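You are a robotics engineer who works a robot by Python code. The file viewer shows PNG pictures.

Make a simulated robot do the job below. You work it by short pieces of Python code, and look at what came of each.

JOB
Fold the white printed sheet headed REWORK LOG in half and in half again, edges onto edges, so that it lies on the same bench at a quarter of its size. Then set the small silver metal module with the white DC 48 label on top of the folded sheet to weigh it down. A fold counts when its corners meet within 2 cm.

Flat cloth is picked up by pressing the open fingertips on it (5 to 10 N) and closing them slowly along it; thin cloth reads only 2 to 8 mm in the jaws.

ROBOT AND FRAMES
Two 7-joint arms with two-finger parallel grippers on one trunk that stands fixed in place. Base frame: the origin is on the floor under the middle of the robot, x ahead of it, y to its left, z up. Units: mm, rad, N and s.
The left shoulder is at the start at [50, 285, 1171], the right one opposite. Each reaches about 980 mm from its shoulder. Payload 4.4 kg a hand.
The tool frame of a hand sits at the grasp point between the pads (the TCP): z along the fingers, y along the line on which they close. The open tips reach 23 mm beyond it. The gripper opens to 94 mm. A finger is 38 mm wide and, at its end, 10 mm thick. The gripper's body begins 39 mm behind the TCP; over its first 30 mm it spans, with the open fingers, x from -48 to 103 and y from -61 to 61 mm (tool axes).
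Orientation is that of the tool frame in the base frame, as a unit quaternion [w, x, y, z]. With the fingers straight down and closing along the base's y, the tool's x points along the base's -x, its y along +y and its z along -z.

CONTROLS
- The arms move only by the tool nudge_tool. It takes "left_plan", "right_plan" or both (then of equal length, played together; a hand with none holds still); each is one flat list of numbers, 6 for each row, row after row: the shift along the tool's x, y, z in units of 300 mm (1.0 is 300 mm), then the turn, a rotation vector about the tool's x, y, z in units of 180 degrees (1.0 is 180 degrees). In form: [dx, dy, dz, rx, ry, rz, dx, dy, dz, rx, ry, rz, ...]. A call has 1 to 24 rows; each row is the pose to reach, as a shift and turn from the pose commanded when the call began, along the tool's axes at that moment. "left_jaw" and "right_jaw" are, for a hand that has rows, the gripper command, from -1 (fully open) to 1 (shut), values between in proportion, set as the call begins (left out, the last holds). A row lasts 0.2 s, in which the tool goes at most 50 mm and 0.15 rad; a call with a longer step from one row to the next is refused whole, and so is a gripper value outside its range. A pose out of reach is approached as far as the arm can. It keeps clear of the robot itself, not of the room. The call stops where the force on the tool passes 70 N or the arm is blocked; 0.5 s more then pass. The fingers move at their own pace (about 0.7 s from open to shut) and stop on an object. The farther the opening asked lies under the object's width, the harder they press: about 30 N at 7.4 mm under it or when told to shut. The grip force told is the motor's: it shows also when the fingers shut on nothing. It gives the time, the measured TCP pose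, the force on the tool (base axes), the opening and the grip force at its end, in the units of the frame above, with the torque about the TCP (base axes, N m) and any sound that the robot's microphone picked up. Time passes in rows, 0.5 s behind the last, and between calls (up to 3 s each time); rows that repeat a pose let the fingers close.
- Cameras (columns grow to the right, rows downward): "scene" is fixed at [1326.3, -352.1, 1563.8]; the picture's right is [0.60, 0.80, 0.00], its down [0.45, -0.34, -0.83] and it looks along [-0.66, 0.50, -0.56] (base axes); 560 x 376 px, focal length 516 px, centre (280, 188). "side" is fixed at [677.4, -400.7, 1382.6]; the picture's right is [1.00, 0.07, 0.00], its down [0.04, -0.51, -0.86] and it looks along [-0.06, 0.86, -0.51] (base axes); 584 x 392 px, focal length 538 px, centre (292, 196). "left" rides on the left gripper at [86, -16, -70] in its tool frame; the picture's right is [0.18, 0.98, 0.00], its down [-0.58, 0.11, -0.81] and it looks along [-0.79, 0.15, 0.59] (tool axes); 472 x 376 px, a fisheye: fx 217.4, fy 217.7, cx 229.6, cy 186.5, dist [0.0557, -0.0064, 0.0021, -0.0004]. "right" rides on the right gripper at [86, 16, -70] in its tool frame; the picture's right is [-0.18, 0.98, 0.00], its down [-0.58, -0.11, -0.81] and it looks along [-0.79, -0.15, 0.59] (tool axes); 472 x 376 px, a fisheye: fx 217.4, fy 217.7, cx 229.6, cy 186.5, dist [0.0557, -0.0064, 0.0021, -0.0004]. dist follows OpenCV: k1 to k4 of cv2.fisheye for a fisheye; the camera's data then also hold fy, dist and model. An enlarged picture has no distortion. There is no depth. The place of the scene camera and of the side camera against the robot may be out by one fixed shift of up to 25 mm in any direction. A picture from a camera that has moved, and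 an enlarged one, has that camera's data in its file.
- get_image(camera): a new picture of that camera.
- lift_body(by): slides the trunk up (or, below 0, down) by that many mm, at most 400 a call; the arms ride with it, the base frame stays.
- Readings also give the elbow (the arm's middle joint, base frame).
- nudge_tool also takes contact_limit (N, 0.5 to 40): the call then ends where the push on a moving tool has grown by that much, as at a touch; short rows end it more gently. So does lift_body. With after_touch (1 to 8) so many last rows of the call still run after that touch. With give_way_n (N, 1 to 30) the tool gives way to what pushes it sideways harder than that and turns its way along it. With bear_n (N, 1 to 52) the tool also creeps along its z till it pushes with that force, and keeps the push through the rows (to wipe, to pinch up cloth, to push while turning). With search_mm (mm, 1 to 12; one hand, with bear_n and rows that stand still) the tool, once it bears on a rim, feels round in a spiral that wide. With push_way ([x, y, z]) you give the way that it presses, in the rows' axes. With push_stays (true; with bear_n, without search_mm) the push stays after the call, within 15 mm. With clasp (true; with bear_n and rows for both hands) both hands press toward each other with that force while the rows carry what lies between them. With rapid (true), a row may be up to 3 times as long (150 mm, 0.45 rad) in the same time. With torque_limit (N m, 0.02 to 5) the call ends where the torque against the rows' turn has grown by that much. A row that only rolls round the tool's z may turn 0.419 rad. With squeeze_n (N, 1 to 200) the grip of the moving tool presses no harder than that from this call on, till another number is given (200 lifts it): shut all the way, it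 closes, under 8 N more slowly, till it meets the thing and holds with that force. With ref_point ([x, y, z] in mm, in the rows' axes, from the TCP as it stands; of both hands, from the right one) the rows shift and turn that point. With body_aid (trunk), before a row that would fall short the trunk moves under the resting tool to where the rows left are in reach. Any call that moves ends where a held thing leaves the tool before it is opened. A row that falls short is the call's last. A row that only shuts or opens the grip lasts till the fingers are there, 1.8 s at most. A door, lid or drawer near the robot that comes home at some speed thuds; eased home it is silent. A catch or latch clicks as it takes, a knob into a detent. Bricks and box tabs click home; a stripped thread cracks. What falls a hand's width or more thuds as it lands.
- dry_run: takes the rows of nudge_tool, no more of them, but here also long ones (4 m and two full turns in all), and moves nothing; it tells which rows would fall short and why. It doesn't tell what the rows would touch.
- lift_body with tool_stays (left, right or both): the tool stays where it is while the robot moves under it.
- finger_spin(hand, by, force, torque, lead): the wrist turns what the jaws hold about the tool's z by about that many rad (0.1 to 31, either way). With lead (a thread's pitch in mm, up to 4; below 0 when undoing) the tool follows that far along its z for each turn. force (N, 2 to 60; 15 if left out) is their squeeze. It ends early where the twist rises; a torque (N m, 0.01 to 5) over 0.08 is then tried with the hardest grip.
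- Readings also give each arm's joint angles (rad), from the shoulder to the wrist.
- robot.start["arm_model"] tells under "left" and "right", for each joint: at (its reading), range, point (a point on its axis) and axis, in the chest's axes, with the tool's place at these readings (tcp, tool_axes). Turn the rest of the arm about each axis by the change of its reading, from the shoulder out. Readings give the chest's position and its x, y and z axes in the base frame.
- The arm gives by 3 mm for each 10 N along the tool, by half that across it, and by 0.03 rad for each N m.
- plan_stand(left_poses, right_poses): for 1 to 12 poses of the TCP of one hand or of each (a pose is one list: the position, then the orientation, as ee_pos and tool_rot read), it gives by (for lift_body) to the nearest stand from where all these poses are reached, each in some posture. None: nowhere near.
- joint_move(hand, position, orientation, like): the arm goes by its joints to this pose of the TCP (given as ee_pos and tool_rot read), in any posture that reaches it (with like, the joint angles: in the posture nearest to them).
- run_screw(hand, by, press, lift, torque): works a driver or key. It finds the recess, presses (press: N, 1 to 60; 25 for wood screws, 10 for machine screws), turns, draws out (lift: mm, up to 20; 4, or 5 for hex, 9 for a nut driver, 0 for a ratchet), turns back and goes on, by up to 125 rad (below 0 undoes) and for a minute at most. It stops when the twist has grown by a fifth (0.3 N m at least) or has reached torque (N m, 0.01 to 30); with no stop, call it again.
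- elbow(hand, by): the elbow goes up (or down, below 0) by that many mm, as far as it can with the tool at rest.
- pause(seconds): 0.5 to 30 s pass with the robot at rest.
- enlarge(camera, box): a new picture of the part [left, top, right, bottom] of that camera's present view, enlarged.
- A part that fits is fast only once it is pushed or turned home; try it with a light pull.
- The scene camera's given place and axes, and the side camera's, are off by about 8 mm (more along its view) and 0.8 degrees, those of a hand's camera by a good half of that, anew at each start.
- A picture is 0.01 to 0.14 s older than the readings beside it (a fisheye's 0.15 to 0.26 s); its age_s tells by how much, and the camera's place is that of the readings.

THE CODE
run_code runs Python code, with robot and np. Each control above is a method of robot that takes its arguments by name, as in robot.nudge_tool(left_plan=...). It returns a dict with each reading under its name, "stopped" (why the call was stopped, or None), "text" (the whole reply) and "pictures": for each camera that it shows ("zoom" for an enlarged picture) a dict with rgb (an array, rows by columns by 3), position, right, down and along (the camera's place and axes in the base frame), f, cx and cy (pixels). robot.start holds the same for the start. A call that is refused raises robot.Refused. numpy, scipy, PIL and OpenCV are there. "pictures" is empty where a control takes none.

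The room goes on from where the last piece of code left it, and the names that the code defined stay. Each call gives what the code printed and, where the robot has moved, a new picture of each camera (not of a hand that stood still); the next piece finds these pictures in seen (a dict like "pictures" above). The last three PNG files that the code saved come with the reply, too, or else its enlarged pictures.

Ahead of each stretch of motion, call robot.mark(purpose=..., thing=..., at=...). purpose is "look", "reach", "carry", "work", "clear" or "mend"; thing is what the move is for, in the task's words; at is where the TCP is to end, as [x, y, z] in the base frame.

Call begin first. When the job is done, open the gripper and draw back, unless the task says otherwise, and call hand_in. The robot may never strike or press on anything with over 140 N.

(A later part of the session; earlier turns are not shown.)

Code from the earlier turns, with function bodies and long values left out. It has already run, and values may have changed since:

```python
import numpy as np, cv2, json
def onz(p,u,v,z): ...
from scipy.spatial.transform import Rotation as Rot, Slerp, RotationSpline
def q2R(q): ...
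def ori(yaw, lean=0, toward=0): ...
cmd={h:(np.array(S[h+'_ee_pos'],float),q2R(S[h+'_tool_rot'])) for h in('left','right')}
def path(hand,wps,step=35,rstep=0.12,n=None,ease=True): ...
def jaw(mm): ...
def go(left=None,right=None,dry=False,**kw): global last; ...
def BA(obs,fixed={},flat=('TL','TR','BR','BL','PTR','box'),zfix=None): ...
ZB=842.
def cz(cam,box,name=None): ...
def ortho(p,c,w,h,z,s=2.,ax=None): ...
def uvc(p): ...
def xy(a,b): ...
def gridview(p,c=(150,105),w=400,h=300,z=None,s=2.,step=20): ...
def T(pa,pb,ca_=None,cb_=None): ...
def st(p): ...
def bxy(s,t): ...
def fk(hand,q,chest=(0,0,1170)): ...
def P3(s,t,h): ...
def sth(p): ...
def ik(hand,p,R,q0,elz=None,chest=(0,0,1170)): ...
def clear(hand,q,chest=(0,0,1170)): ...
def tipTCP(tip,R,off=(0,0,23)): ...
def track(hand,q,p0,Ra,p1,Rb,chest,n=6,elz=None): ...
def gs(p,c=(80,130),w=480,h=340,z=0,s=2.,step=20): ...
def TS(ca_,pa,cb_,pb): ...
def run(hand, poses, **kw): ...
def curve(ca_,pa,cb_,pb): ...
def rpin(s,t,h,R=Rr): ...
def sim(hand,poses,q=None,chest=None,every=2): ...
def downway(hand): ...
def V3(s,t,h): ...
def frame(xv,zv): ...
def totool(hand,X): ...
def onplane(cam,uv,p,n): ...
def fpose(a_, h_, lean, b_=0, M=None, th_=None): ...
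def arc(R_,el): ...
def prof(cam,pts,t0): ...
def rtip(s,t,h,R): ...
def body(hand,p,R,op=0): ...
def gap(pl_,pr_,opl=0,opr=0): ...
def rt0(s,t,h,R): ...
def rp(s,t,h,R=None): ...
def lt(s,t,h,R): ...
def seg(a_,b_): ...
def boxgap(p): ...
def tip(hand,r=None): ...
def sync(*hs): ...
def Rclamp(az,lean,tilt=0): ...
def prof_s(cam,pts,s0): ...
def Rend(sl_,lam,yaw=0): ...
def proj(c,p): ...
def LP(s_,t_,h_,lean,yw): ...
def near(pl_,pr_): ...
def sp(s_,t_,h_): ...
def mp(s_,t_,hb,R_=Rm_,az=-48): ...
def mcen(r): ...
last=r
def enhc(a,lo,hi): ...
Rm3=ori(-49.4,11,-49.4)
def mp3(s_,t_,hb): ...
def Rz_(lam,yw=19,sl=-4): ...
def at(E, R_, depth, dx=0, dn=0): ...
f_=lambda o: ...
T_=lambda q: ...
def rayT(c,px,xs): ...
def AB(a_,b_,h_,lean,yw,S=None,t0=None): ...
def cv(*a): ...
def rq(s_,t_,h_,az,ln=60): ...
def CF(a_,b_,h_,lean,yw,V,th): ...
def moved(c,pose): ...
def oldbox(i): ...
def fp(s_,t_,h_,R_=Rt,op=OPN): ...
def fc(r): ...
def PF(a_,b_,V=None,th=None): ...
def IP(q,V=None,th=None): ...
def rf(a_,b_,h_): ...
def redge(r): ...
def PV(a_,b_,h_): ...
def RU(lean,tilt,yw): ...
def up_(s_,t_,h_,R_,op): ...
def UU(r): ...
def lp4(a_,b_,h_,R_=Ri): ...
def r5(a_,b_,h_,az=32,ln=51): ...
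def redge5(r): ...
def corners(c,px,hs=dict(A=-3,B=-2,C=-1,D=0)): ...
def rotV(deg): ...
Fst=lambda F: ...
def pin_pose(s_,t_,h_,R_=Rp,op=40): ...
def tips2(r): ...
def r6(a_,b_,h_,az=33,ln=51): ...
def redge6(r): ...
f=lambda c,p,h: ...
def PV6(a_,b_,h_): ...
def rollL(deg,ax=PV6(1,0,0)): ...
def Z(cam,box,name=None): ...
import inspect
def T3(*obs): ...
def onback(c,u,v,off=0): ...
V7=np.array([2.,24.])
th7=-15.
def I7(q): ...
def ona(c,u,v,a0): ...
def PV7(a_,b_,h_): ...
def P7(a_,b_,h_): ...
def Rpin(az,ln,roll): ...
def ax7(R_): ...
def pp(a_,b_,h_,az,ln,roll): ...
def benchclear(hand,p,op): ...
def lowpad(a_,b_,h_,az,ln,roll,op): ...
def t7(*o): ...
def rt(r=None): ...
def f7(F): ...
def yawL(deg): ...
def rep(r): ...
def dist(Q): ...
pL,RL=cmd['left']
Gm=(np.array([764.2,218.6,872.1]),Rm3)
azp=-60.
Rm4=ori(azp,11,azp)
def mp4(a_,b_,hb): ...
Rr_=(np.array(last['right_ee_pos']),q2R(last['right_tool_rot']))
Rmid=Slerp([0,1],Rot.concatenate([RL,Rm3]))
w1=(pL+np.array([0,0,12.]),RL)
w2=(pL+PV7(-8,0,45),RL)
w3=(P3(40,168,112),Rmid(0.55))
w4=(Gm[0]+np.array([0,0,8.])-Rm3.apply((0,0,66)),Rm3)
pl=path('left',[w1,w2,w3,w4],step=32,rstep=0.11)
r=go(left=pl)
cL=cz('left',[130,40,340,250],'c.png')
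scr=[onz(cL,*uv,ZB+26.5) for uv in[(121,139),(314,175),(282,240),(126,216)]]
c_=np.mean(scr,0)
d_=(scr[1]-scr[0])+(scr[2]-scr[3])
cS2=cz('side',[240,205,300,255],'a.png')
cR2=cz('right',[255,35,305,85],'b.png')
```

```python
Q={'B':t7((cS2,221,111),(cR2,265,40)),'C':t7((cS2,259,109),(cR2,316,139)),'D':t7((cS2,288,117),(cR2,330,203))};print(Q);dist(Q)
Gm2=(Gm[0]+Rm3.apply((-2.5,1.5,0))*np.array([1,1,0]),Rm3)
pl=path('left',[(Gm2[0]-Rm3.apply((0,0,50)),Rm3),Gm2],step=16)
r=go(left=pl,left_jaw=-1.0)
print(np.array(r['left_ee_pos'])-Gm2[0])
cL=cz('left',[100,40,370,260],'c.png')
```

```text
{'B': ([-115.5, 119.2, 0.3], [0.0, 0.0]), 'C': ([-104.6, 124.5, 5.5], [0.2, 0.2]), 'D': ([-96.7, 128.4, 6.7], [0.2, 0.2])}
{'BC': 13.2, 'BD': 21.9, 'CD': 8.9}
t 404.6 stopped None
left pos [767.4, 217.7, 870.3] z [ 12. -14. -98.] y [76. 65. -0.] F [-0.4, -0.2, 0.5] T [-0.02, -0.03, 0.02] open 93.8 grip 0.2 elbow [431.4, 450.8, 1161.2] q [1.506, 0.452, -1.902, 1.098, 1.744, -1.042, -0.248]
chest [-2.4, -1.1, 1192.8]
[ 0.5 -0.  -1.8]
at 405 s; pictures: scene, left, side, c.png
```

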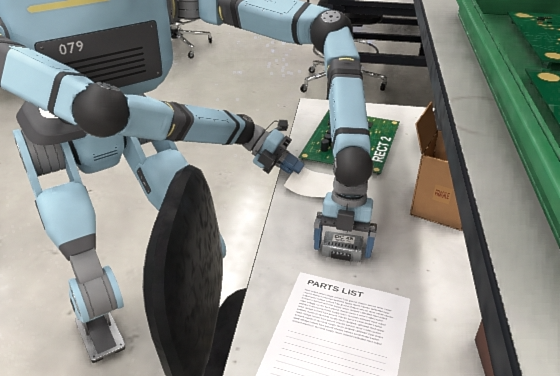

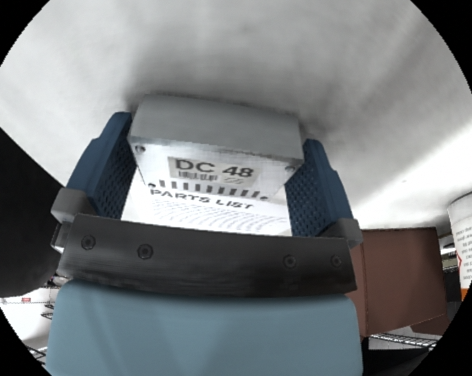

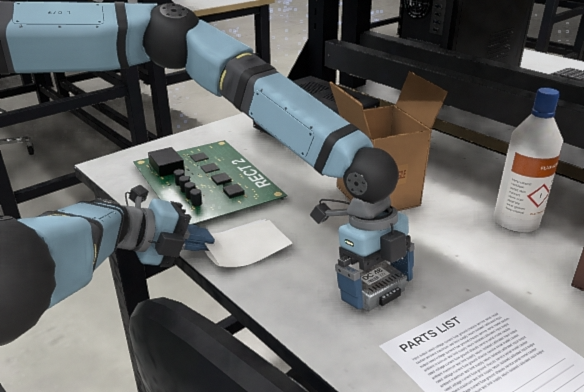

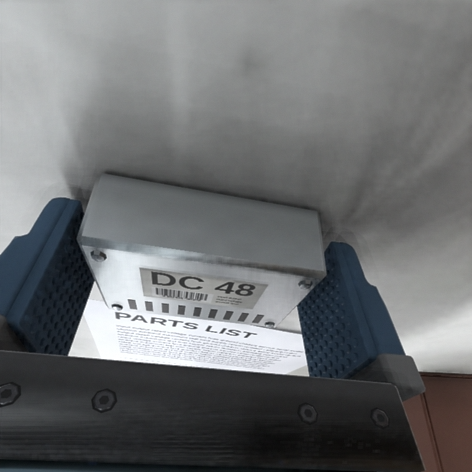

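```python
r=go(left=[cmd['left']]*3,left_jaw=1.0,squeeze_n=200)
print(r['right_opening'],r['right_finger_force'],r.get('right_still pressing with'))
cL=cz('left',[100,40,370,260],'c.png')
Gh=(np.array(r['left_ee_pos']),q2R(r['left_tool_rot']))
cS=cz('side',[170,190,310,280],'a.png');cR=cz('right',[190,25,330,165],'b.png')
```

```text
t 405.8 stopped None
left pos [767.5, 217.9, 870.8] z [ 12. -14. -98.] y [76. 65.  0.] F [0.1, -1.0, 0.3] T [0.01, 0.08, 0.01] open 79.9 grip 29.8 elbow [437.3, 453.3, 1161.9] q [1.506, 0.452, -1.902, 1.101, 1.738, -1.04, -0.244]
chest [-2.5, -1.2, 1192.9]
2.2 30.2 34
at 406 s; pictures: scene, left, side, c.png, a.png, b.png
```

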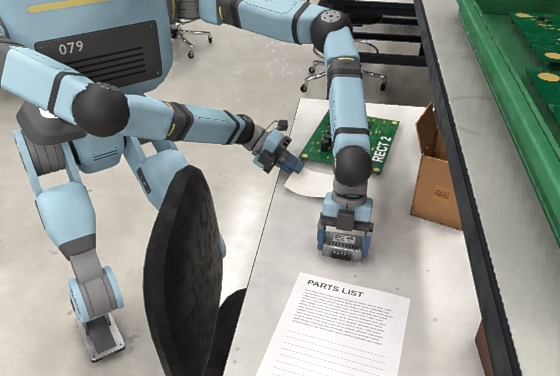

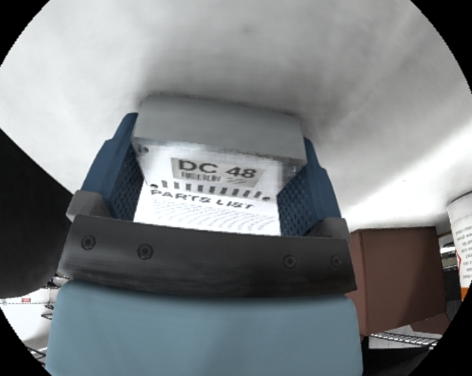

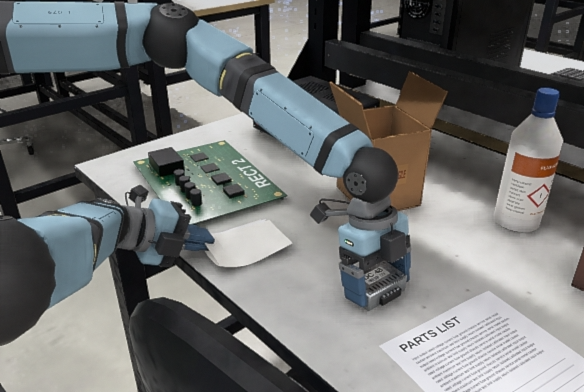

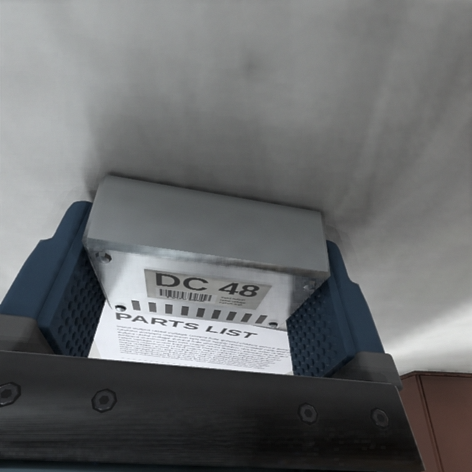

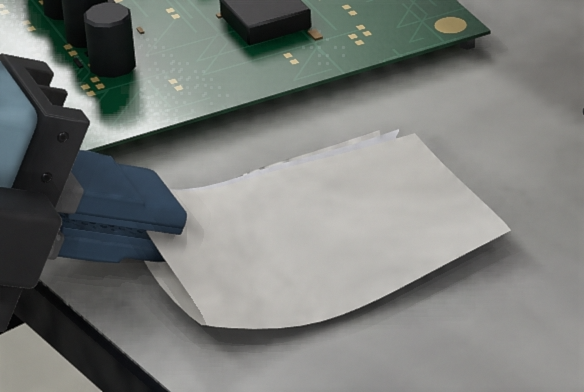

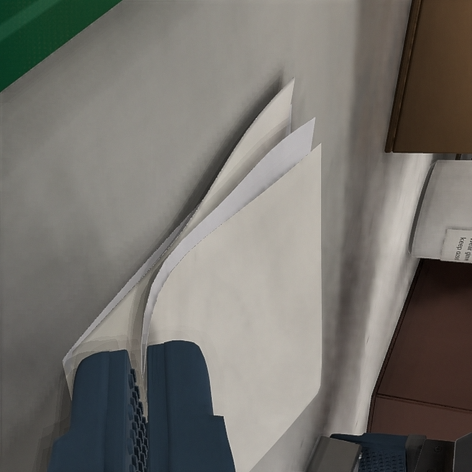

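```python
cloc=Gh[1].inv().apply(P3(203.2,174.4+0.0,-3)-Gh[0]);cloc[1]=0;print('bottom centre in tool',cloc.round(1))
Rm5=ori(-59,17,-59)
def mp5(a_,b_,hb,R_=Rm5): return (P7(a_,b_,hb)-R_.apply(cloc),R_)
Rr_=(np.array(last['right_ee_pos']),q2R(last['right_tool_rot']))
for b_ in(80,84): print(b_,gap(mp5(-71,b_,6),Rr_,80,2),gap(mp5(-71,b_,6),Rr_,90,2))
pG=cmd['left'][0]
hov=mp5(-70,85,27)
Rs=Slerp([0,1],Rot.concatenate([Rm3,Rm5]))
wp=[(pG+np.array([0,0,10.]),Rm3),(pG+V3(-15,-3,42),Rs(0.1)),(mp5(0,100,50)[0],Rs(0.8)),hov]
first=[(pG+np.array([0,0,z]),Rm3) for z in(2,6)]
pl=first+path('left',wp,step=22,rstep=0.08)[1:]
print(len(pl),[boxgap(p) for p in pl[::3]],[gap(p,Rr_,80,2) for p in pl[-6:]])
print([I7(sth(p[0]+p[1].apply(cloc))).round().tolist() for p in pl])
go(left=pl+[mp5(-71,84,5)],dry=True)
```

```text
bottom centre in tool [ 1.9  0.  32. ]
80 14 9
84 16 13
16 [102, 94, 83, 108, 127, 138] [69, 56, 47, 33, 26, 23]
[[155.0, 197.0, 0.0], [155.0, 197.0, 4.0], [149.0, 194.0, 32.0], [139.0, 188.0, 41.0], [126.0, 180.0, 43.0], [111.0, 170.0, 45.0], [93.0, 157.0, 47.0], [75.0, 144.0, 48.0], [55.0, 131.0, 49.0], [35.0, 118.0, 49.0], [16.0, 108.0, 50.0], [-3.0, 99.0, 50.0], [-21.0, 94.0, 47.0], [-40.0, 89.0, 40.0], [-60.0, 86.0, 31.0], [-70.0, 85.0, 27.0]]
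every row is in reach
at 406 s; pictures: scene, side
```

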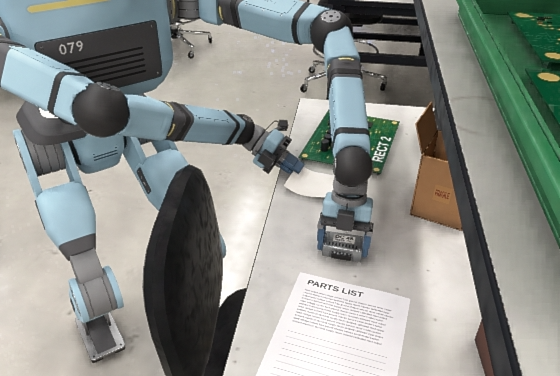

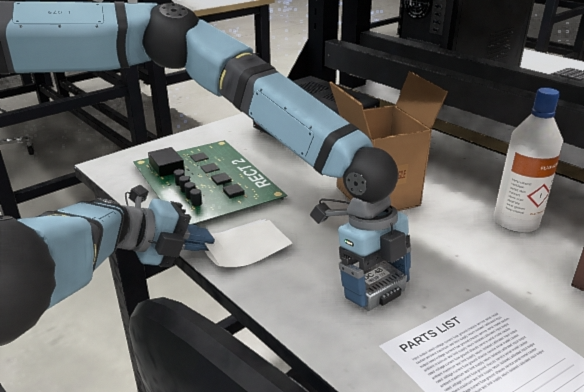

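```python
pl2=pl[:2]+[(pG+V3(-0.5,0,13),Rm3),(pG+V3(-2,0,23),Rm3)]+pl[2:]
robot.mark(purpose='carry',thing='silver DC 48 module (onto the folded sheet)',at=[float(x) for x in mp5(-71,84,6)[0]])
r=go(left=pl2+[pl2[-1]])
print('R',f7(r['right_force']),rt(r),r.get('right_still pressing with'))
def mc(r): return I7(sth(np.array(r['left_ee_pos'])+q2R(r['left_tool_rot']).apply(cloc)))
print(mc(r),r['left_force'])
cR=cz('right',[190,15,370,175],'a.png');cL=cz('left',[90,20,390,260],'c.png');cS=cz('side',[170,160,320,280],'b.png')
```

```text
t 409.8 stopped None
left pos [557.3, 359.0, 898.9] z [ 15. -25. -96.] y [85. 52. -0.] F [0.1, 1.1, -1.6] T [-0.02, 0.0, 0.0] open 79.9 grip 30.6 elbow [251.1, 653.4, 1180.0] q [1.541, 1.115, -1.885, 1.876, 1.546, -0.967, -0.284]
chest [-2.3, -1.1, 1192.9]
R [ 1.6  1.4 34.7] (array([-79.6,   8.9,   8.9]), [[-1.0, -0.06, -0.0], [-0.03, 0.47, 0.88], [-0.05, 0.88, -0.47]]) 34
[-68.5  85.4  25.7] [0.1, 1.1, -1.6]
at 410 s; pictures: scene, left, side, a.png, c.png, b.png
```

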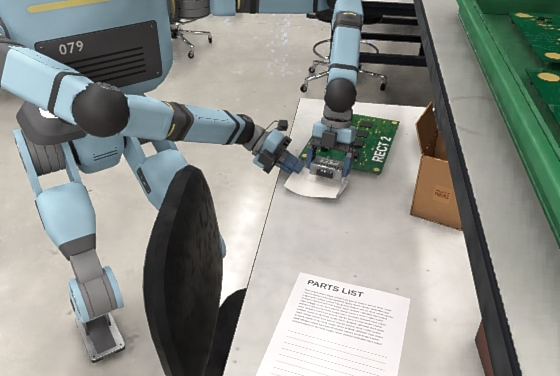

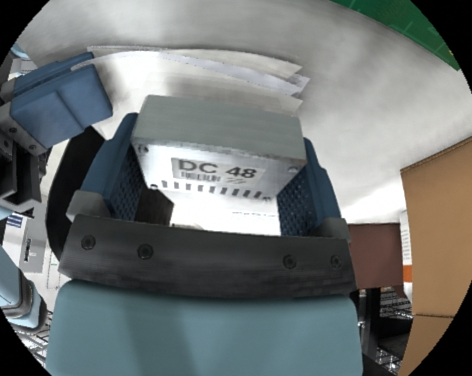

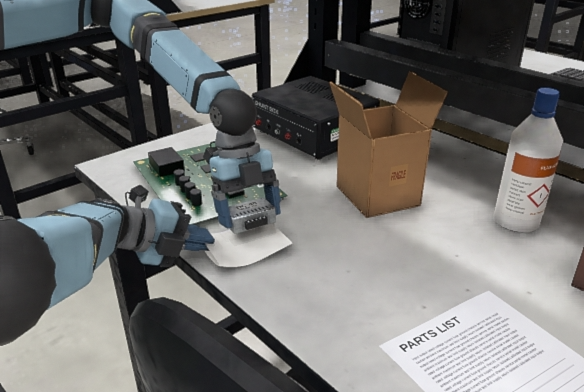

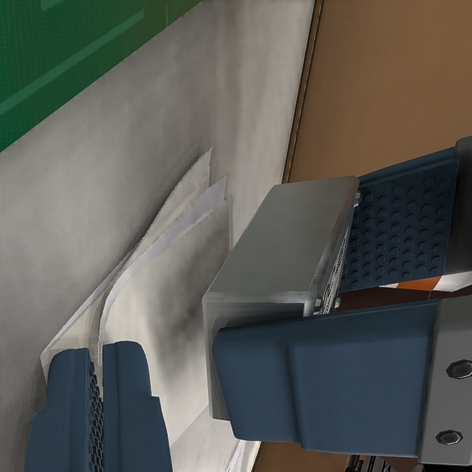

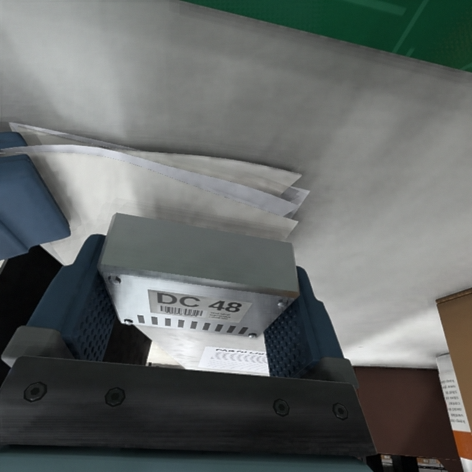

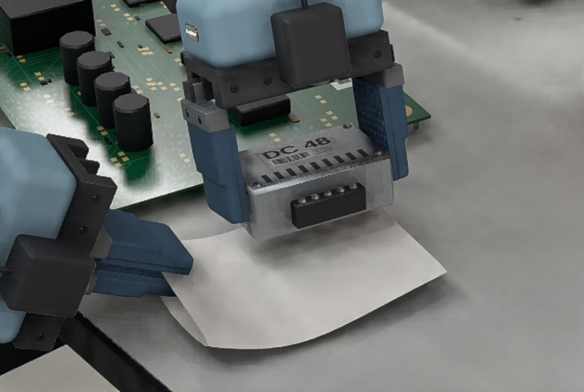

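```python
cL2=cz('left',[265,45,335,125],'a.png');cR2=cz('right',[255,40,305,90],'b.png')
```

```text
at 410 s; pictures: a.png, b.png
```

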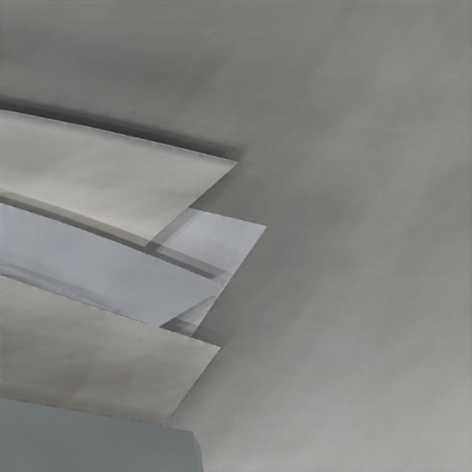

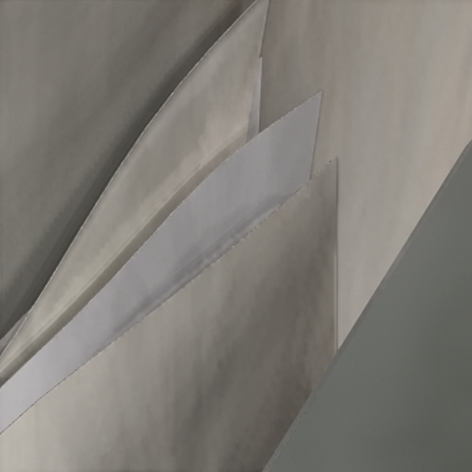

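```python
Q={'A':t7((cL2,266,226),(cR2,262,57)),'B':t7((cL2,238,161),(cR2,270,-6)),'C':t7((cL2,224,286),(cR2,322,90)),'D':t7((cL2,221,347),(cR2,337,156))};print(Q);dist(Q)
print([I7(sth(onz(cL,*uv,ZB+25.7-2.5))).tolist() for uv in[(115,214),(290,243)]])
```

```text
{'A': ([-105.8, 127.4, -1.9], [1.6, 1.6]), 'B': ([-114.2, 118.1, 1.4], [1.3, 1.3]), 'C': ([-103.9, 122.4, 7.0], [1.7, 1.7]), 'D': ([-96.1, 126.5, 8.2], [1.5, 1.5])}
{'AB': 13.0, 'AC': 10.4, 'AD': 14.0, 'BC': 12.5, 'BD': 21.1, 'CD': 8.9}
[[-91.0, 41.1, 23.2], [-94.8, 121.2, 23.2]]
at 410 s; pictures: none, as the robot has not moved
```

```python
p_,R_=cmd['left']
tg=(p_+PV7(-1.5,0,-27),R_)
pl=path('left',[(p_+PV7(-1,0,-12),R_),tg],n=12,ease=False)
r=go(left=pl,contact_limit=4)
print(mc(r),r['left_force'],r['left_torque'],'R',f7(r['right_force']),r.get('right_still pressing with'))
cL2=cz('left',[280,65,360,155],'a.png');cR2=cz('right',[245,35,305,95],'b.png');cS=cz('side',[170,170,320,290],'c.png')
```

```text
t 412.9 stopped stopped in row 12 (left hand): the force on the tool changed by as much as was asked; the commanded pose now lies on the row's line, as far along as the tool got
left pos [556.9, 362.1, 875.2] z [ 15. -25. -96.] y [86. 51. -0.] F [0.3, 0.0, 1.2] T [-0.02, 0.04, 0.02] open 79.9 grip 29.7 elbow [256.4, 651.3, 1172.9] q [1.497, 1.103, -1.89, 1.85, 1.525, -0.93, -0.302]
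chest [-2.5, -1.2, 1192.8]
[-71.4  86.6   2. ] [0.3, 0.0, 1.2] [-0.02, 0.04, 0.02] R [ 1.4  2.2 33.3] 34
at 413 s; pictures: scene, left, side, a.png, b.png, c.png
```

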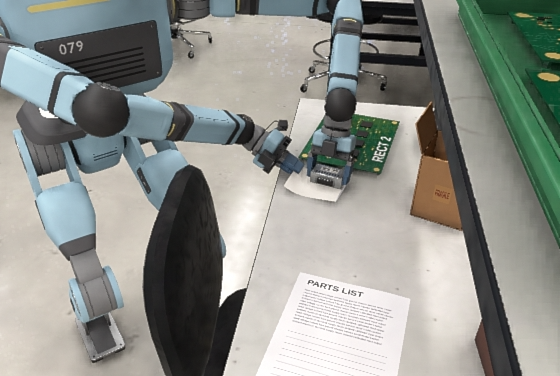

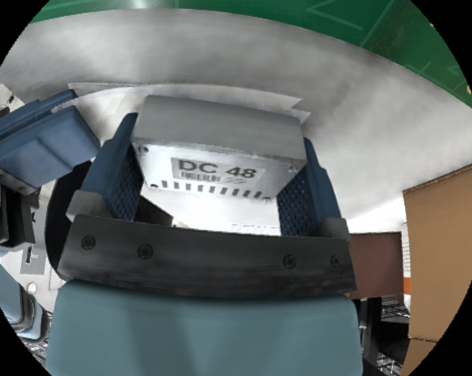

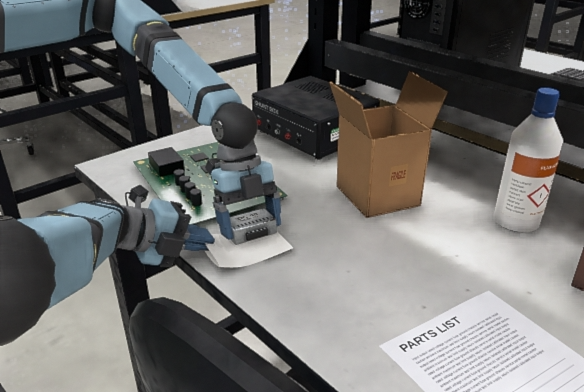

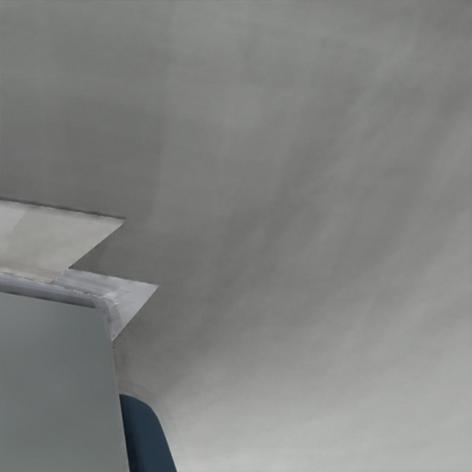

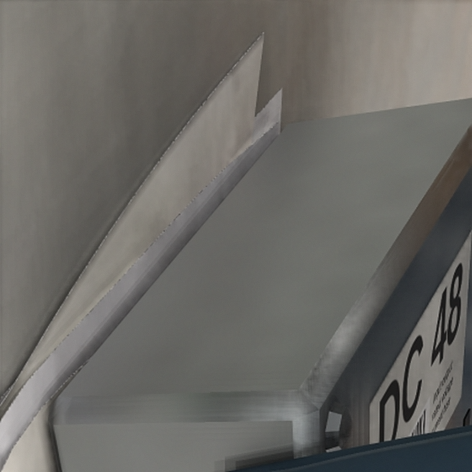

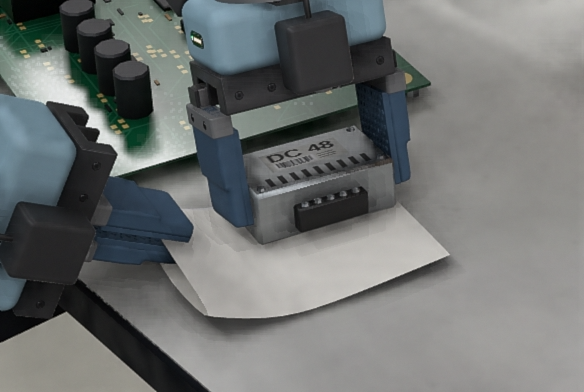

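```python
sync('right');p_,R_=cmd['right']
off=PV7(0,-2.1,6.3)
wp=[(p_+off+PV7(0,-1,5),R_),(p_+off+PV7(0,-14,10),R_),(p_+off+PV7(0,-34,19),R_),(p_+off+PV7(0,-58,36),R_)]
pl=[(p_+off+PV7(0,0,2),R_),wp[0]]+[q for q in path('right',wp,step=8)[2:]]
print([np.round(I7(sth(q[0]-off+R_.apply((0,0,23))))).tolist() for q in pl])
robot.mark(purpose='clear',thing='folded REWORK LOG sheet',at=[float(x) for x in wp[-1][0]-off])
r=go(right=pl,right_jaw=jaw(11));sync('right')
print(rt(r),mc(r),r['left_force'])
cL2=cz('left',[280,65,360,155],'a.png');cR=cz('right',[170,20,350,200],'b.png');cS=cz('side',[170,170,320,290],'c.png')
```

```text
[[-80.0, 9.0, 11.0], [-80.0, 8.0, 14.0], [-80.0, 2.0, 17.0], [-80.0, -6.0, 19.0], [-80.0, -13.0, 22.0], [-80.0, -20.0, 26.0], [-80.0, -27.0, 29.0], [-80.0, -34.0, 33.0], [-80.0, -40.0, 38.0], [-80.0, -46.0, 42.0], [-80.0, -49.0, 45.0]]
t 416.1 stopped None
right pos [422.9, 285.6, 894.7] z [ 73.  47. -50.] y [42. 27. 87.] F [-0.7, -0.7, 0.9] T [0.02, 0.01, -0.01] open 11.2 grip 0.1 elbow [439.2, -130.6, 1142.3] q [1.461, -0.333, -2.035, 1.611, -2.833, 1.239, 0.305]
chest [-0.1, -1.4, 1192.5]
(array([-80.7, -47.9,  41.2]), [[-1.0, -0.05, 0.0], [-0.03, 0.5, 0.87], [-0.05, 0.87, -0.5]]) [-70.9  86.9   2.6] [0.1, 0.2, 3.2]
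at 416 s; pictures: scene, right, side, a.png, b.png, c.png
```

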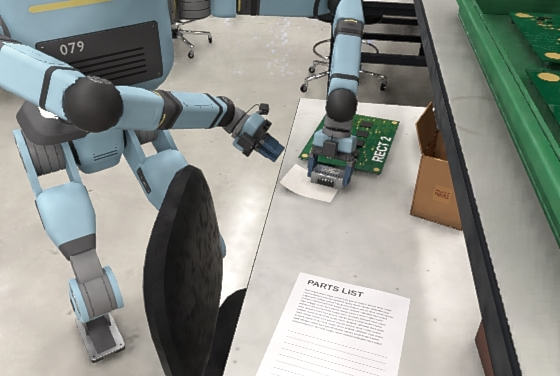

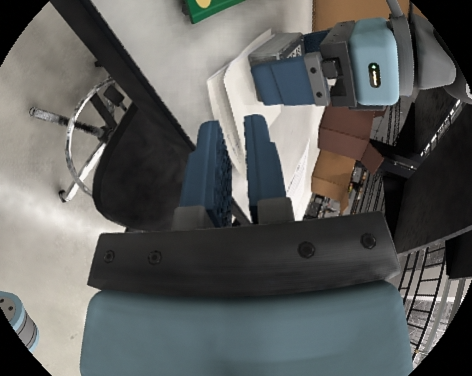

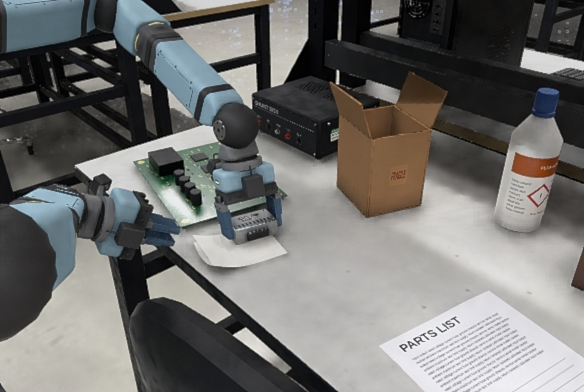

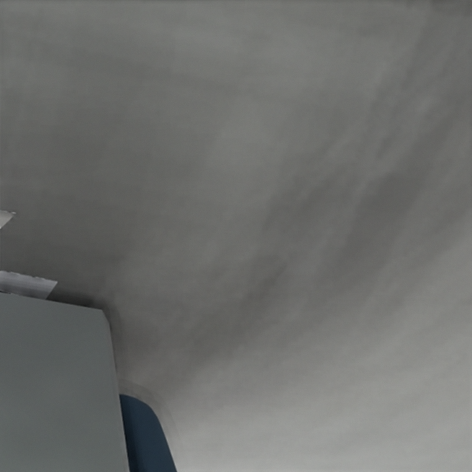

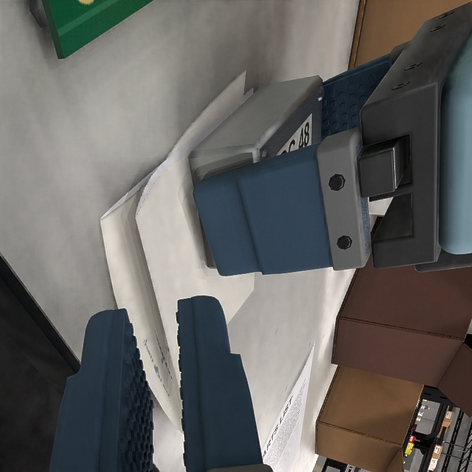

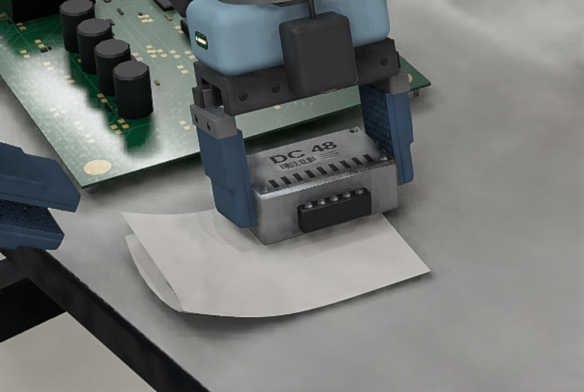

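```python
cL2=cz('left',[240,70,320,140],'a.png');cR2=cz('right',[235,20,295,80],'b.png');cSc=cz('scene',[270,145,370,220],'c.png')
```

```text
at 416 s; pictures: a.png, b.png, c.png
```

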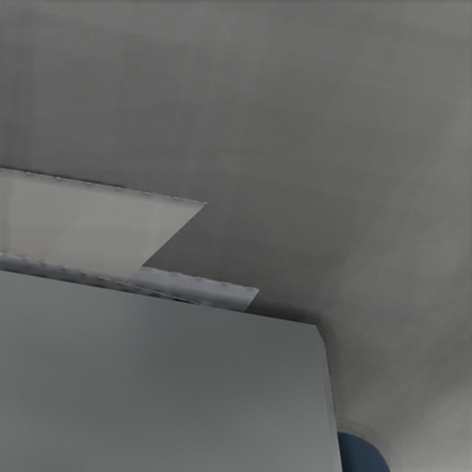

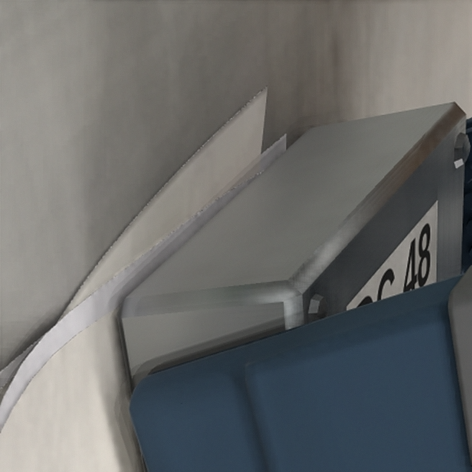

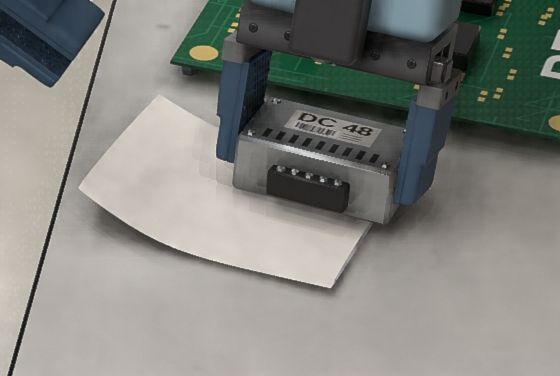

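```python
Q={'A':t7((cL2,259,289),(cR2,286,134)),'B':t7((cL2,207,202),(cR2,267,88))};print(Q);dist(Q)
print('A',I7(sth(onz(cL2,259,289,ZB-2.5))),'B',I7(sth(onz(cL2,207,202,ZB-1))))
print('K',t7((cSc,332,289),(cS,431,271)),'V',t7((cSc,79,186),(cS,181,312)),'top end',t7((cSc,158,95),(cS,122,213)),'stat end',t7((cS,125,238),(cR,101,218)),t7((cS,122,213),(cR,137,218)))
print('module -a edge',[I7(sth(onz(cL2,*uv,ZB+0.))).tolist() for uv in[(0,270),(318,324)]])
print('C edge',[I7(sth(onz(cL2,*uv,ZB+0.5))).tolist() for uv in[(0,253),(120,280),(160,292)]])
print('top back edge',[I7(sth(onz(cSc,*uv,ZB+h))).tolist() for uv,h in[((332,289),8),((368,222),4)]])
```

```text
{'A': ([-103.6, 115.6, 0.9], [1.9, 1.9]), 'B': ([-112.0, 106.9, 0.7], [1.9, 1.9])}
{'AB': 12.1}
A [-97.2 118.6  -2.5] B [-107.8  108.4   -1. ]
K ([2.5, 117.8, 1.4], [0.2, 0.2]) V ([-3.4, -14.5, 17.7], [0.7, 0.7]) top end ([-102.7, -14.2, 13.5], [0.0, 0.0]) stat end ([-103.1, -13.1, -2.0], [1.4, 1.4]) ([-104.7, -13.1, 13.0], [1.0, 1.0])
module -a edge [[-95.7, 92.7, 0.0], [-96.9, 125.0, 0.0]]
C edge [[-98.4, 92.1, 0.5], [-98.0, 103.9, 0.5], [-97.5, 108.2, 0.5]]
top back edge [[11.5, 120.4, 8.0], [-52.5, 116.5, 4.0]]
at 416 s; pictures: none, as the robot has not moved
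```

```python
def r7(a_,b_,h_,az=31,ln=60): return rq(*PF(a_,b_,V7,th7),h_,az,ln)
Rm6=ori(-59,14,-59)
for ac in(-62,-45,-32):
    for ln in(60,64):
        pr_=r7(ac,-6,1,31,ln)
        print(ac,ln,PF(ac,-6,V7,th7).round(),benchclear('right',pr_,0),[(b_,gap(mp5(-70,b_,2,Rm6),pr_,80,0),gap(mp5(-70,b_,2,Rm6),pr_,89,0)) for b_ in(72,68,64,60)],gap(mp5(-71,87,2.6),r7(ac,-6,28,31,ln),80,0))
go(right=[r7(-45,-6,28),r7(-45,-6,-4)],dry=True)
q=sim('right',[r7(-45,-6,28),r7(-45,-6,0),r7(-32,-6,0)],every=1)
```

```text
-62 60 [-59.  34.] 47.8 [(72, 14, 12), (68, 12, 8), (64, 8, 4), (60, 4, 0)] 22
-62 64 [-59.  34.] 51.4 [(72, 14, 12), (68, 12, 9), (64, 10, 5), (60, 6, 1)] 24
-45 60 [-43.  30.] 55.6 [(72, 17, 13), (68, 13, 9), (64, 10, 6), (60, 7, 5)] 23
-45 64 [-43.  30.] 59.5 [(72, 18, 14), (68, 14, 10), (64, 11, 7), (60, 7, 4)] 24
-32 60 [-30.  26.] 63.4 [(72, 17, 13), (68, 13, 9), (64, 10, 6), (60, 6, 4)] 25
-32 64 [-30.  26.] 67.5 [(72, 19, 14), (68, 15, 11), (64, 11, 7), (60, 8, 5)] 26
every row is in reach
0 0.0 [1.47, -0.3, -2.03, 1.51, -2.82, 1.15, 0.28] [ 227. -312.  301.] [114, 44, 75, 201]
1 0.0 [1.42, -0.31, -2.07, 1.48, -2.86, 1.13, 0.3] [ 221. -312.  282.] [104, 31, 63, 191]
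2 0.0 [1.44, -0.29, -2.08, 1.5, -2.86, 1.12, 0.32] [ 230. -315.  288.] [110, 27, 51, 180]
at 416 s; pictures: scene, side
```

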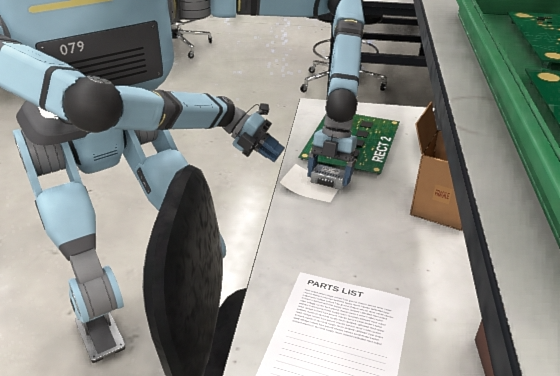

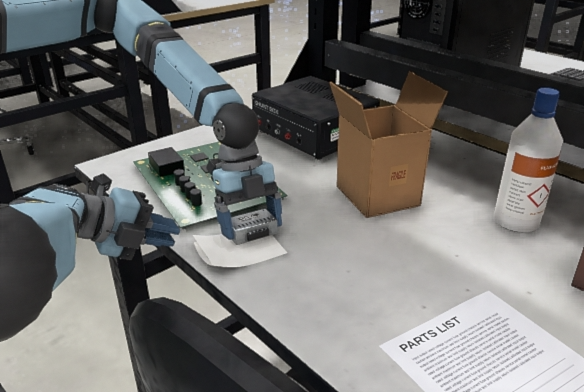

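```python
robot.mark(purpose='mend',thing='folded REWORK LOG sheet (hold its spine while the module is centred)',at=[float(x) for x in r7(-70,-6,1)[0]])
pl=path('right',[r7(-73,-24,33),r7(-70,-7,24),r7(-70,-6,7)],step=9)
print([gap(cmd['left'],p,80,0) for p in pl])
r=go(right=pl,right_jaw=1.0)
print(rt(r),f7(r['right_force']),mc(r),r['left_force'])
cR=cz('right',[190,25,330,165],'b.png');cS=cz('side',[170,170,320,290],'c.png')
```

```text
[64, 56, 48, 41, 32, 24, 22, 22, 22]
t 418.4 stopped None
right pos [468.4, 299.7, 869.9] z [ 74.  45. -50.] y [43. 26. 87.] F [-0.7, -0.3, 1.2] T [-0.03, -0.03, -0.01] open 0.0 grip 21.6 elbow [431.1, -122.0, 1132.3] q [1.431, -0.356, -2.065, 1.454, -2.833, 1.143, 0.298]
chest [-1.4, -0.9, 1190.9]
(array([-69.5,  -1.4,  16.4]), [[-1.0, -0.02, -0.0], [-0.01, 0.5, 0.87], [-0.02, 0.87, -0.5]]) [-0.1 -0.8  1.2] [-71.   87.    2.5] [0.6, -0.3, 2.9]
at 418 s; pictures: scene, right, side, b.png, c.png
```

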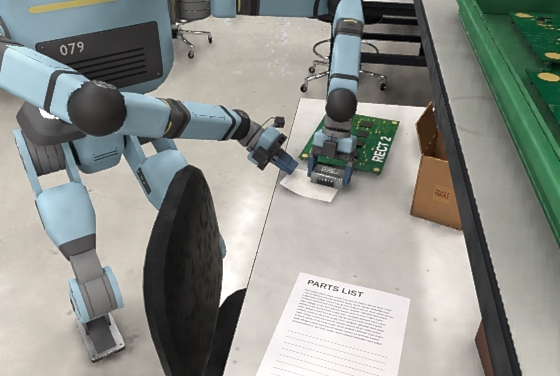

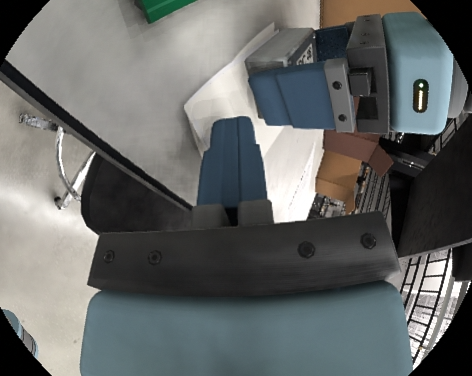

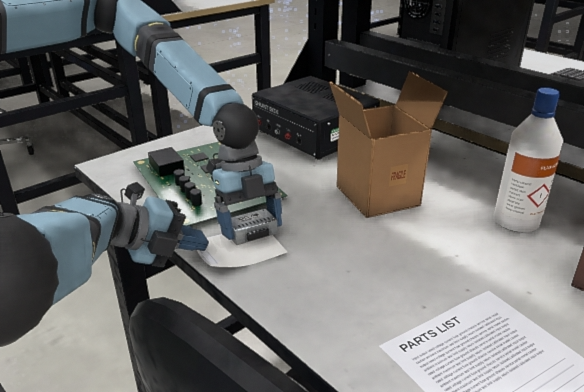

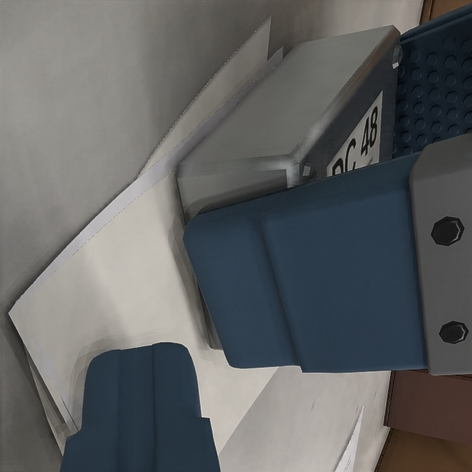

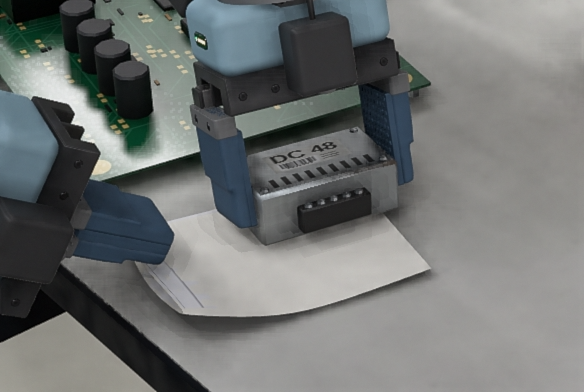

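```python
p_,R_=cmd['right'];tg=(p_+np.array([0,0,-5.]),R_)
r=go(right=path('right',[tg],n=2)+[tg]*4,bear_n=24,push_way=downway('right'),push_stays=True)
print(rt(r),f7(r['right_force']),mc(r),r['left_force'])
Rr_=(np.array(r['right_ee_pos']),q2R(r['right_tool_rot']))
cur=(np.array(r['left_ee_pos']),q2R(r['left_tool_rot']))
dlt=cmd['left'][0]-cur[0];print('cmd-actual',dlt)
for b_ in(72,70,68,66): print(b_,gap(mp5(-68,b_,2,Rm6),Rr_,80,0))
cL2=cz('left',[240,70,320,140],'a.png');cR=cz('right',[170,10,330,170],'b.png');cS=cz('side',[170,170,320,290],'c.png')
```

```text
t 419.7 stopped None
right pos [467.8, 299.7, 860.1] z [ 75.  45. -48.] y [41. 26. 88.] F [3.1, 0.6, 23.0] T [0.0, -0.44, -0.03] open 0.0 grip 21.2 elbow [431.6, -118.3, 1121.2] q [1.41, -0.365, -2.084, 1.435, -2.866, 1.148, 0.309]
chest [-1.1, -1.7, 1192.2]
(array([-69.6,  -1.7,   7. ]), [[-1.0, -0.02, -0.01], [-0.02, 0.48, 0.88], [-0.01, 0.88, -0.48]]) [ 1.  3. 23.] [-69.2  86.7   2.4] [0.2, 0.3, 0.4]
cmd-actual [-1.3  1.9 -0.4]
72 15
70 14
68 13
66 11
at 420 s; pictures: scene, right, side, a.png, b.png, c.png
```

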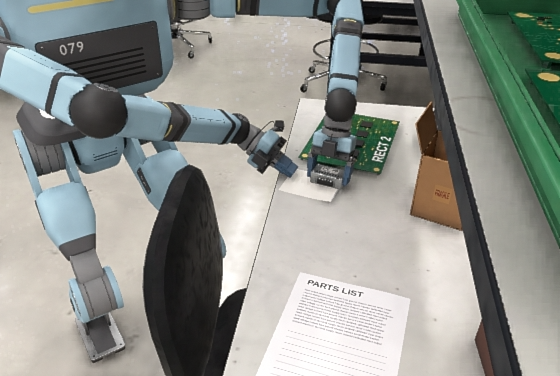

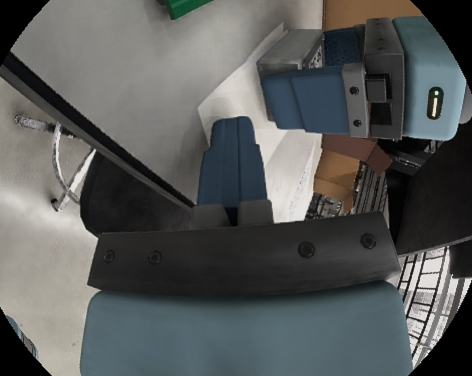

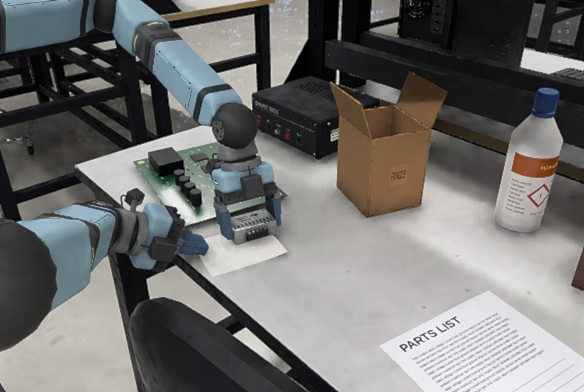

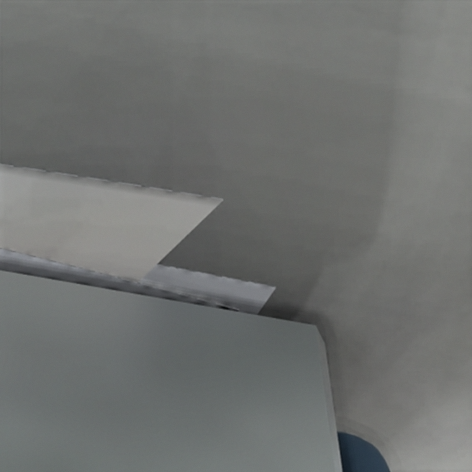

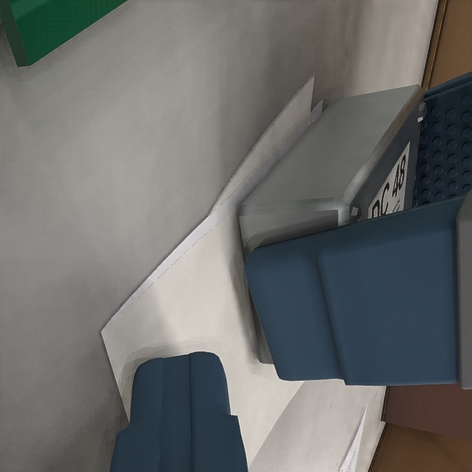

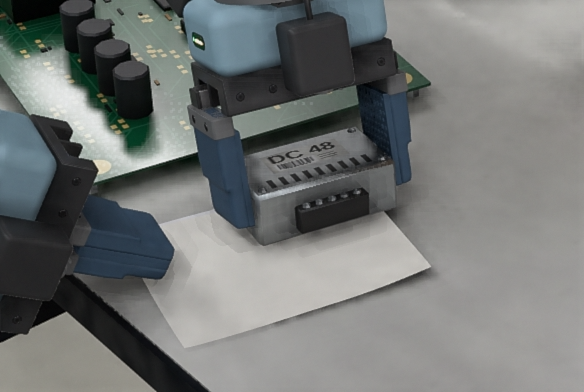

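```python
p_,R_=cmd['left']
edge=p_+R_.apply(cloc)+PV7(-23.5,0,-2.4)
def slide(f):
    Rn=Slerp([0,1],Rot.concatenate([R_,Rm6]))(f);M=Rn*R_.inv()
    return (edge+M.apply(p_-edge)+PV7(2,-18,0.2)*f,Rn)
pl=[slide(f) for f in(0.08,0.25,0.45,0.65,0.82,0.94,1,1,1)]
print(gap(pl[-1],Rr_,80,0))
robot.mark(purpose='carry',thing='silver DC 48 module (wholly onto the folded sheet)',at=[float(x) for x in pl[-1][0]])
r=go(left=pl)
print(rt(r),f7(r['right_force']),mc(r),f7(r['left_force']),r['left_torque'])
cL2=cz('left',[275,70,365,160],'a.png');cR2=cz('right',[245,10,315,80],'b.png');cSc=cz('scene',[270,145,370,220],'c.png');cS=cz('side',[170,170,320,290])
```

```text
13
t 422.0 stopped None
left pos [542.2, 349.4, 874.3] z [ 12. -21. -97.] y [86. 52. -0.] F [0.3, 0.4, -0.1] T [-0.01, -0.03, -0.02] open 79.9 grip 30.0 elbow [256.6, 649.7, 1171.8] q [1.508, 1.094, -1.901, 1.899, 1.47, -0.977, -0.213]
chest [-1.0, -1.6, 1192.1]
(array([-69.6,  -1.7,   7. ]), [[-1.0, -0.02, -0.01], [-0.02, 0.48, 0.88], [-0.01, 0.88, -0.48]]) [ 2.1  1.4 22.9] [-69.4  67.5   0.8] [-0.2  0.5 -0.1] [-0.01, -0.03, -0.02]
at 422 s; pictures: scene, left, side, a.png, b.png, c.png
```

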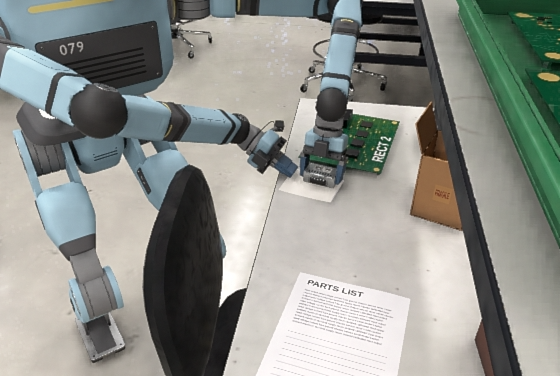

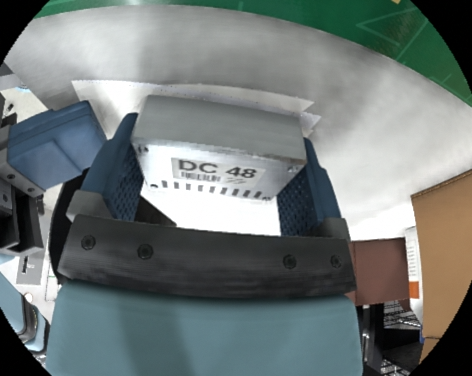

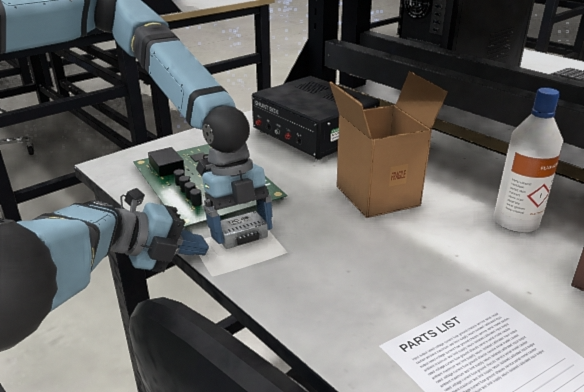

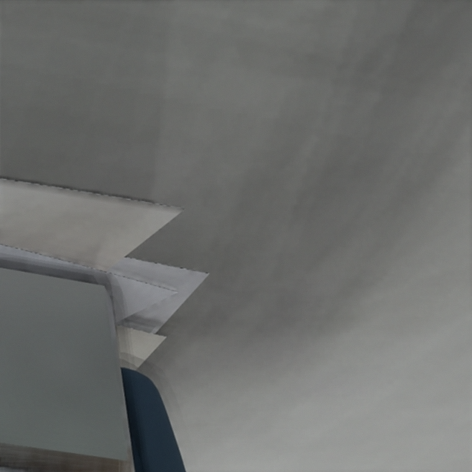

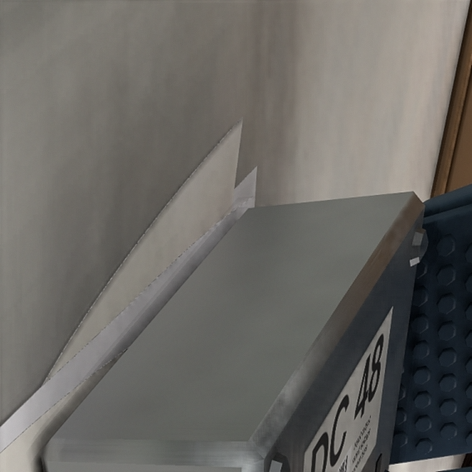

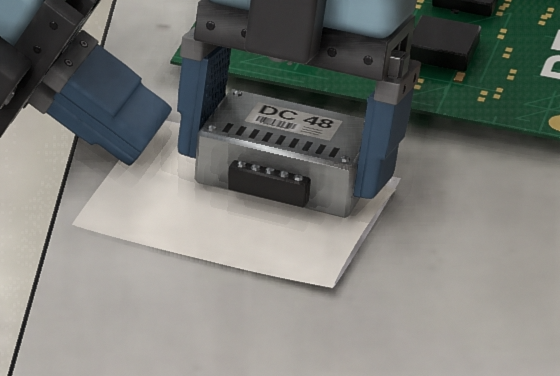

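```python
def c7(c,px,hs):
    Q={k:(I7(sth(onz(c,*p,ZB+hs[k]))).tolist(),) for k,p in px.items()};print(Q);dist(Q);return Q
px=dict(A=(209,273),B=(183,209),C=(178,292),D=(166,336))
c7(cL2,px,dict(A=-2.5,B=-2,C=-1,D=0));c7(cL2,px,dict(A=0,B=0.5,C=1.5,D=2.5))
print('A',t7((cL2,209,273),(cR2,256,165)),t7((cL2,209,273),(cSc,401,177)),'B',t7((cL2,183,209),(cR2,242,119)),'D',t7((cL2,166,336),(cSc,397,190)))
print('K',t7((cSc,334,289),(cS,431,268)),'V',t7((cSc,72,224),(cS,184,348)))
```

```text
{'A': ([-100.2, 119.1, -2.5],), 'B': ([-109.2, 109.4, -2.0],), 'C': ([-97.4, 116.3, -1.0],), 'D': ([-90.1, 119.1, 0.0],)}
{'AB': 13.2, 'AC': 4.2, 'AD': 10.4, 'BC': 13.7, 'BD': 21.5, 'CD': 7.9}
{'A': ([-102.5, 117.2, 0.0],), 'B': ([-111.3, 107.7, 0.5],), 'C': ([-99.9, 114.4, 1.5],), 'D': ([-92.8, 117.1, 2.5],)}
{'AB': 13.0, 'AC': 4.1, 'AD': 10.0, 'BC': 13.3, 'BD': 20.8, 'CD': 7.7}
A ([-104.4, 116.8, -1.0], [2.0, 2.0]) ([-102.3, 117.3, -0.2], [0.0, 0.0]) B ([-112.5, 107.7, -1.1], [2.0, 2.0]) D ([-90.2, 119.1, 0.1], [0.1, 0.1])
K ([1.3, 118.5, 1.5], [0.8, 0.8]) V ([1.0, -16.0, -1.6], [0.2, 0.2])
at 422 s; pictures: none, as the robot has not moved
```

```python
p_,R_=cmd['left']
up=(p_-R_.apply((0,0,44))+PV7(-6,6,0),R_)
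print(gap((p_,R_),Rr_,88,0),gap(up,Rr_,88,0))
pl=[(p_,R_)]*2+path('left',[(p_-R_.apply((0,0,30)),R_),up],step=12)
robot.mark(purpose='clear',thing='silver DC 48 module',at=[float(x) for x in up[0]])
r=go(left=pl,left_jaw=jaw(88))
print(rt(r),f7(r['right_force']),r.get('right_still pressing with'))
cL2=cz('left',[255,35,325,105],'a.png');cR2=cz('right',[245,10,315,80],'b.png');cSc=cz('scene',[305,160,365,205],'c.png');cS=cz('side',[170,170,320,290])
```

```text
10 36
t 424.2 stopped None
left pos [538.3, 364.9, 918.6] z [ 12. -21. -97.] y [86. 52. -0.] F [-0.5, 0.3, 0.0] T [0.02, 0.0, 0.0] open 87.7 grip 0.0 elbow [237.7, 659.7, 1183.5] q [1.56, 1.155, -1.857, 1.936, 1.524, -1.059, -0.253]
chest [-1.0, -1.6, 1192.1]
(array([-69.7,  -1.6,   7. ]), [[-1.0, -0.02, -0.01], [-0.02, 0.48, 0.88], [-0.01, 0.88, -0.48]]) [ 1.5  1.  23.3] 24
at 424 s; pictures: scene, left, side, a.png, b.png, c.png
```

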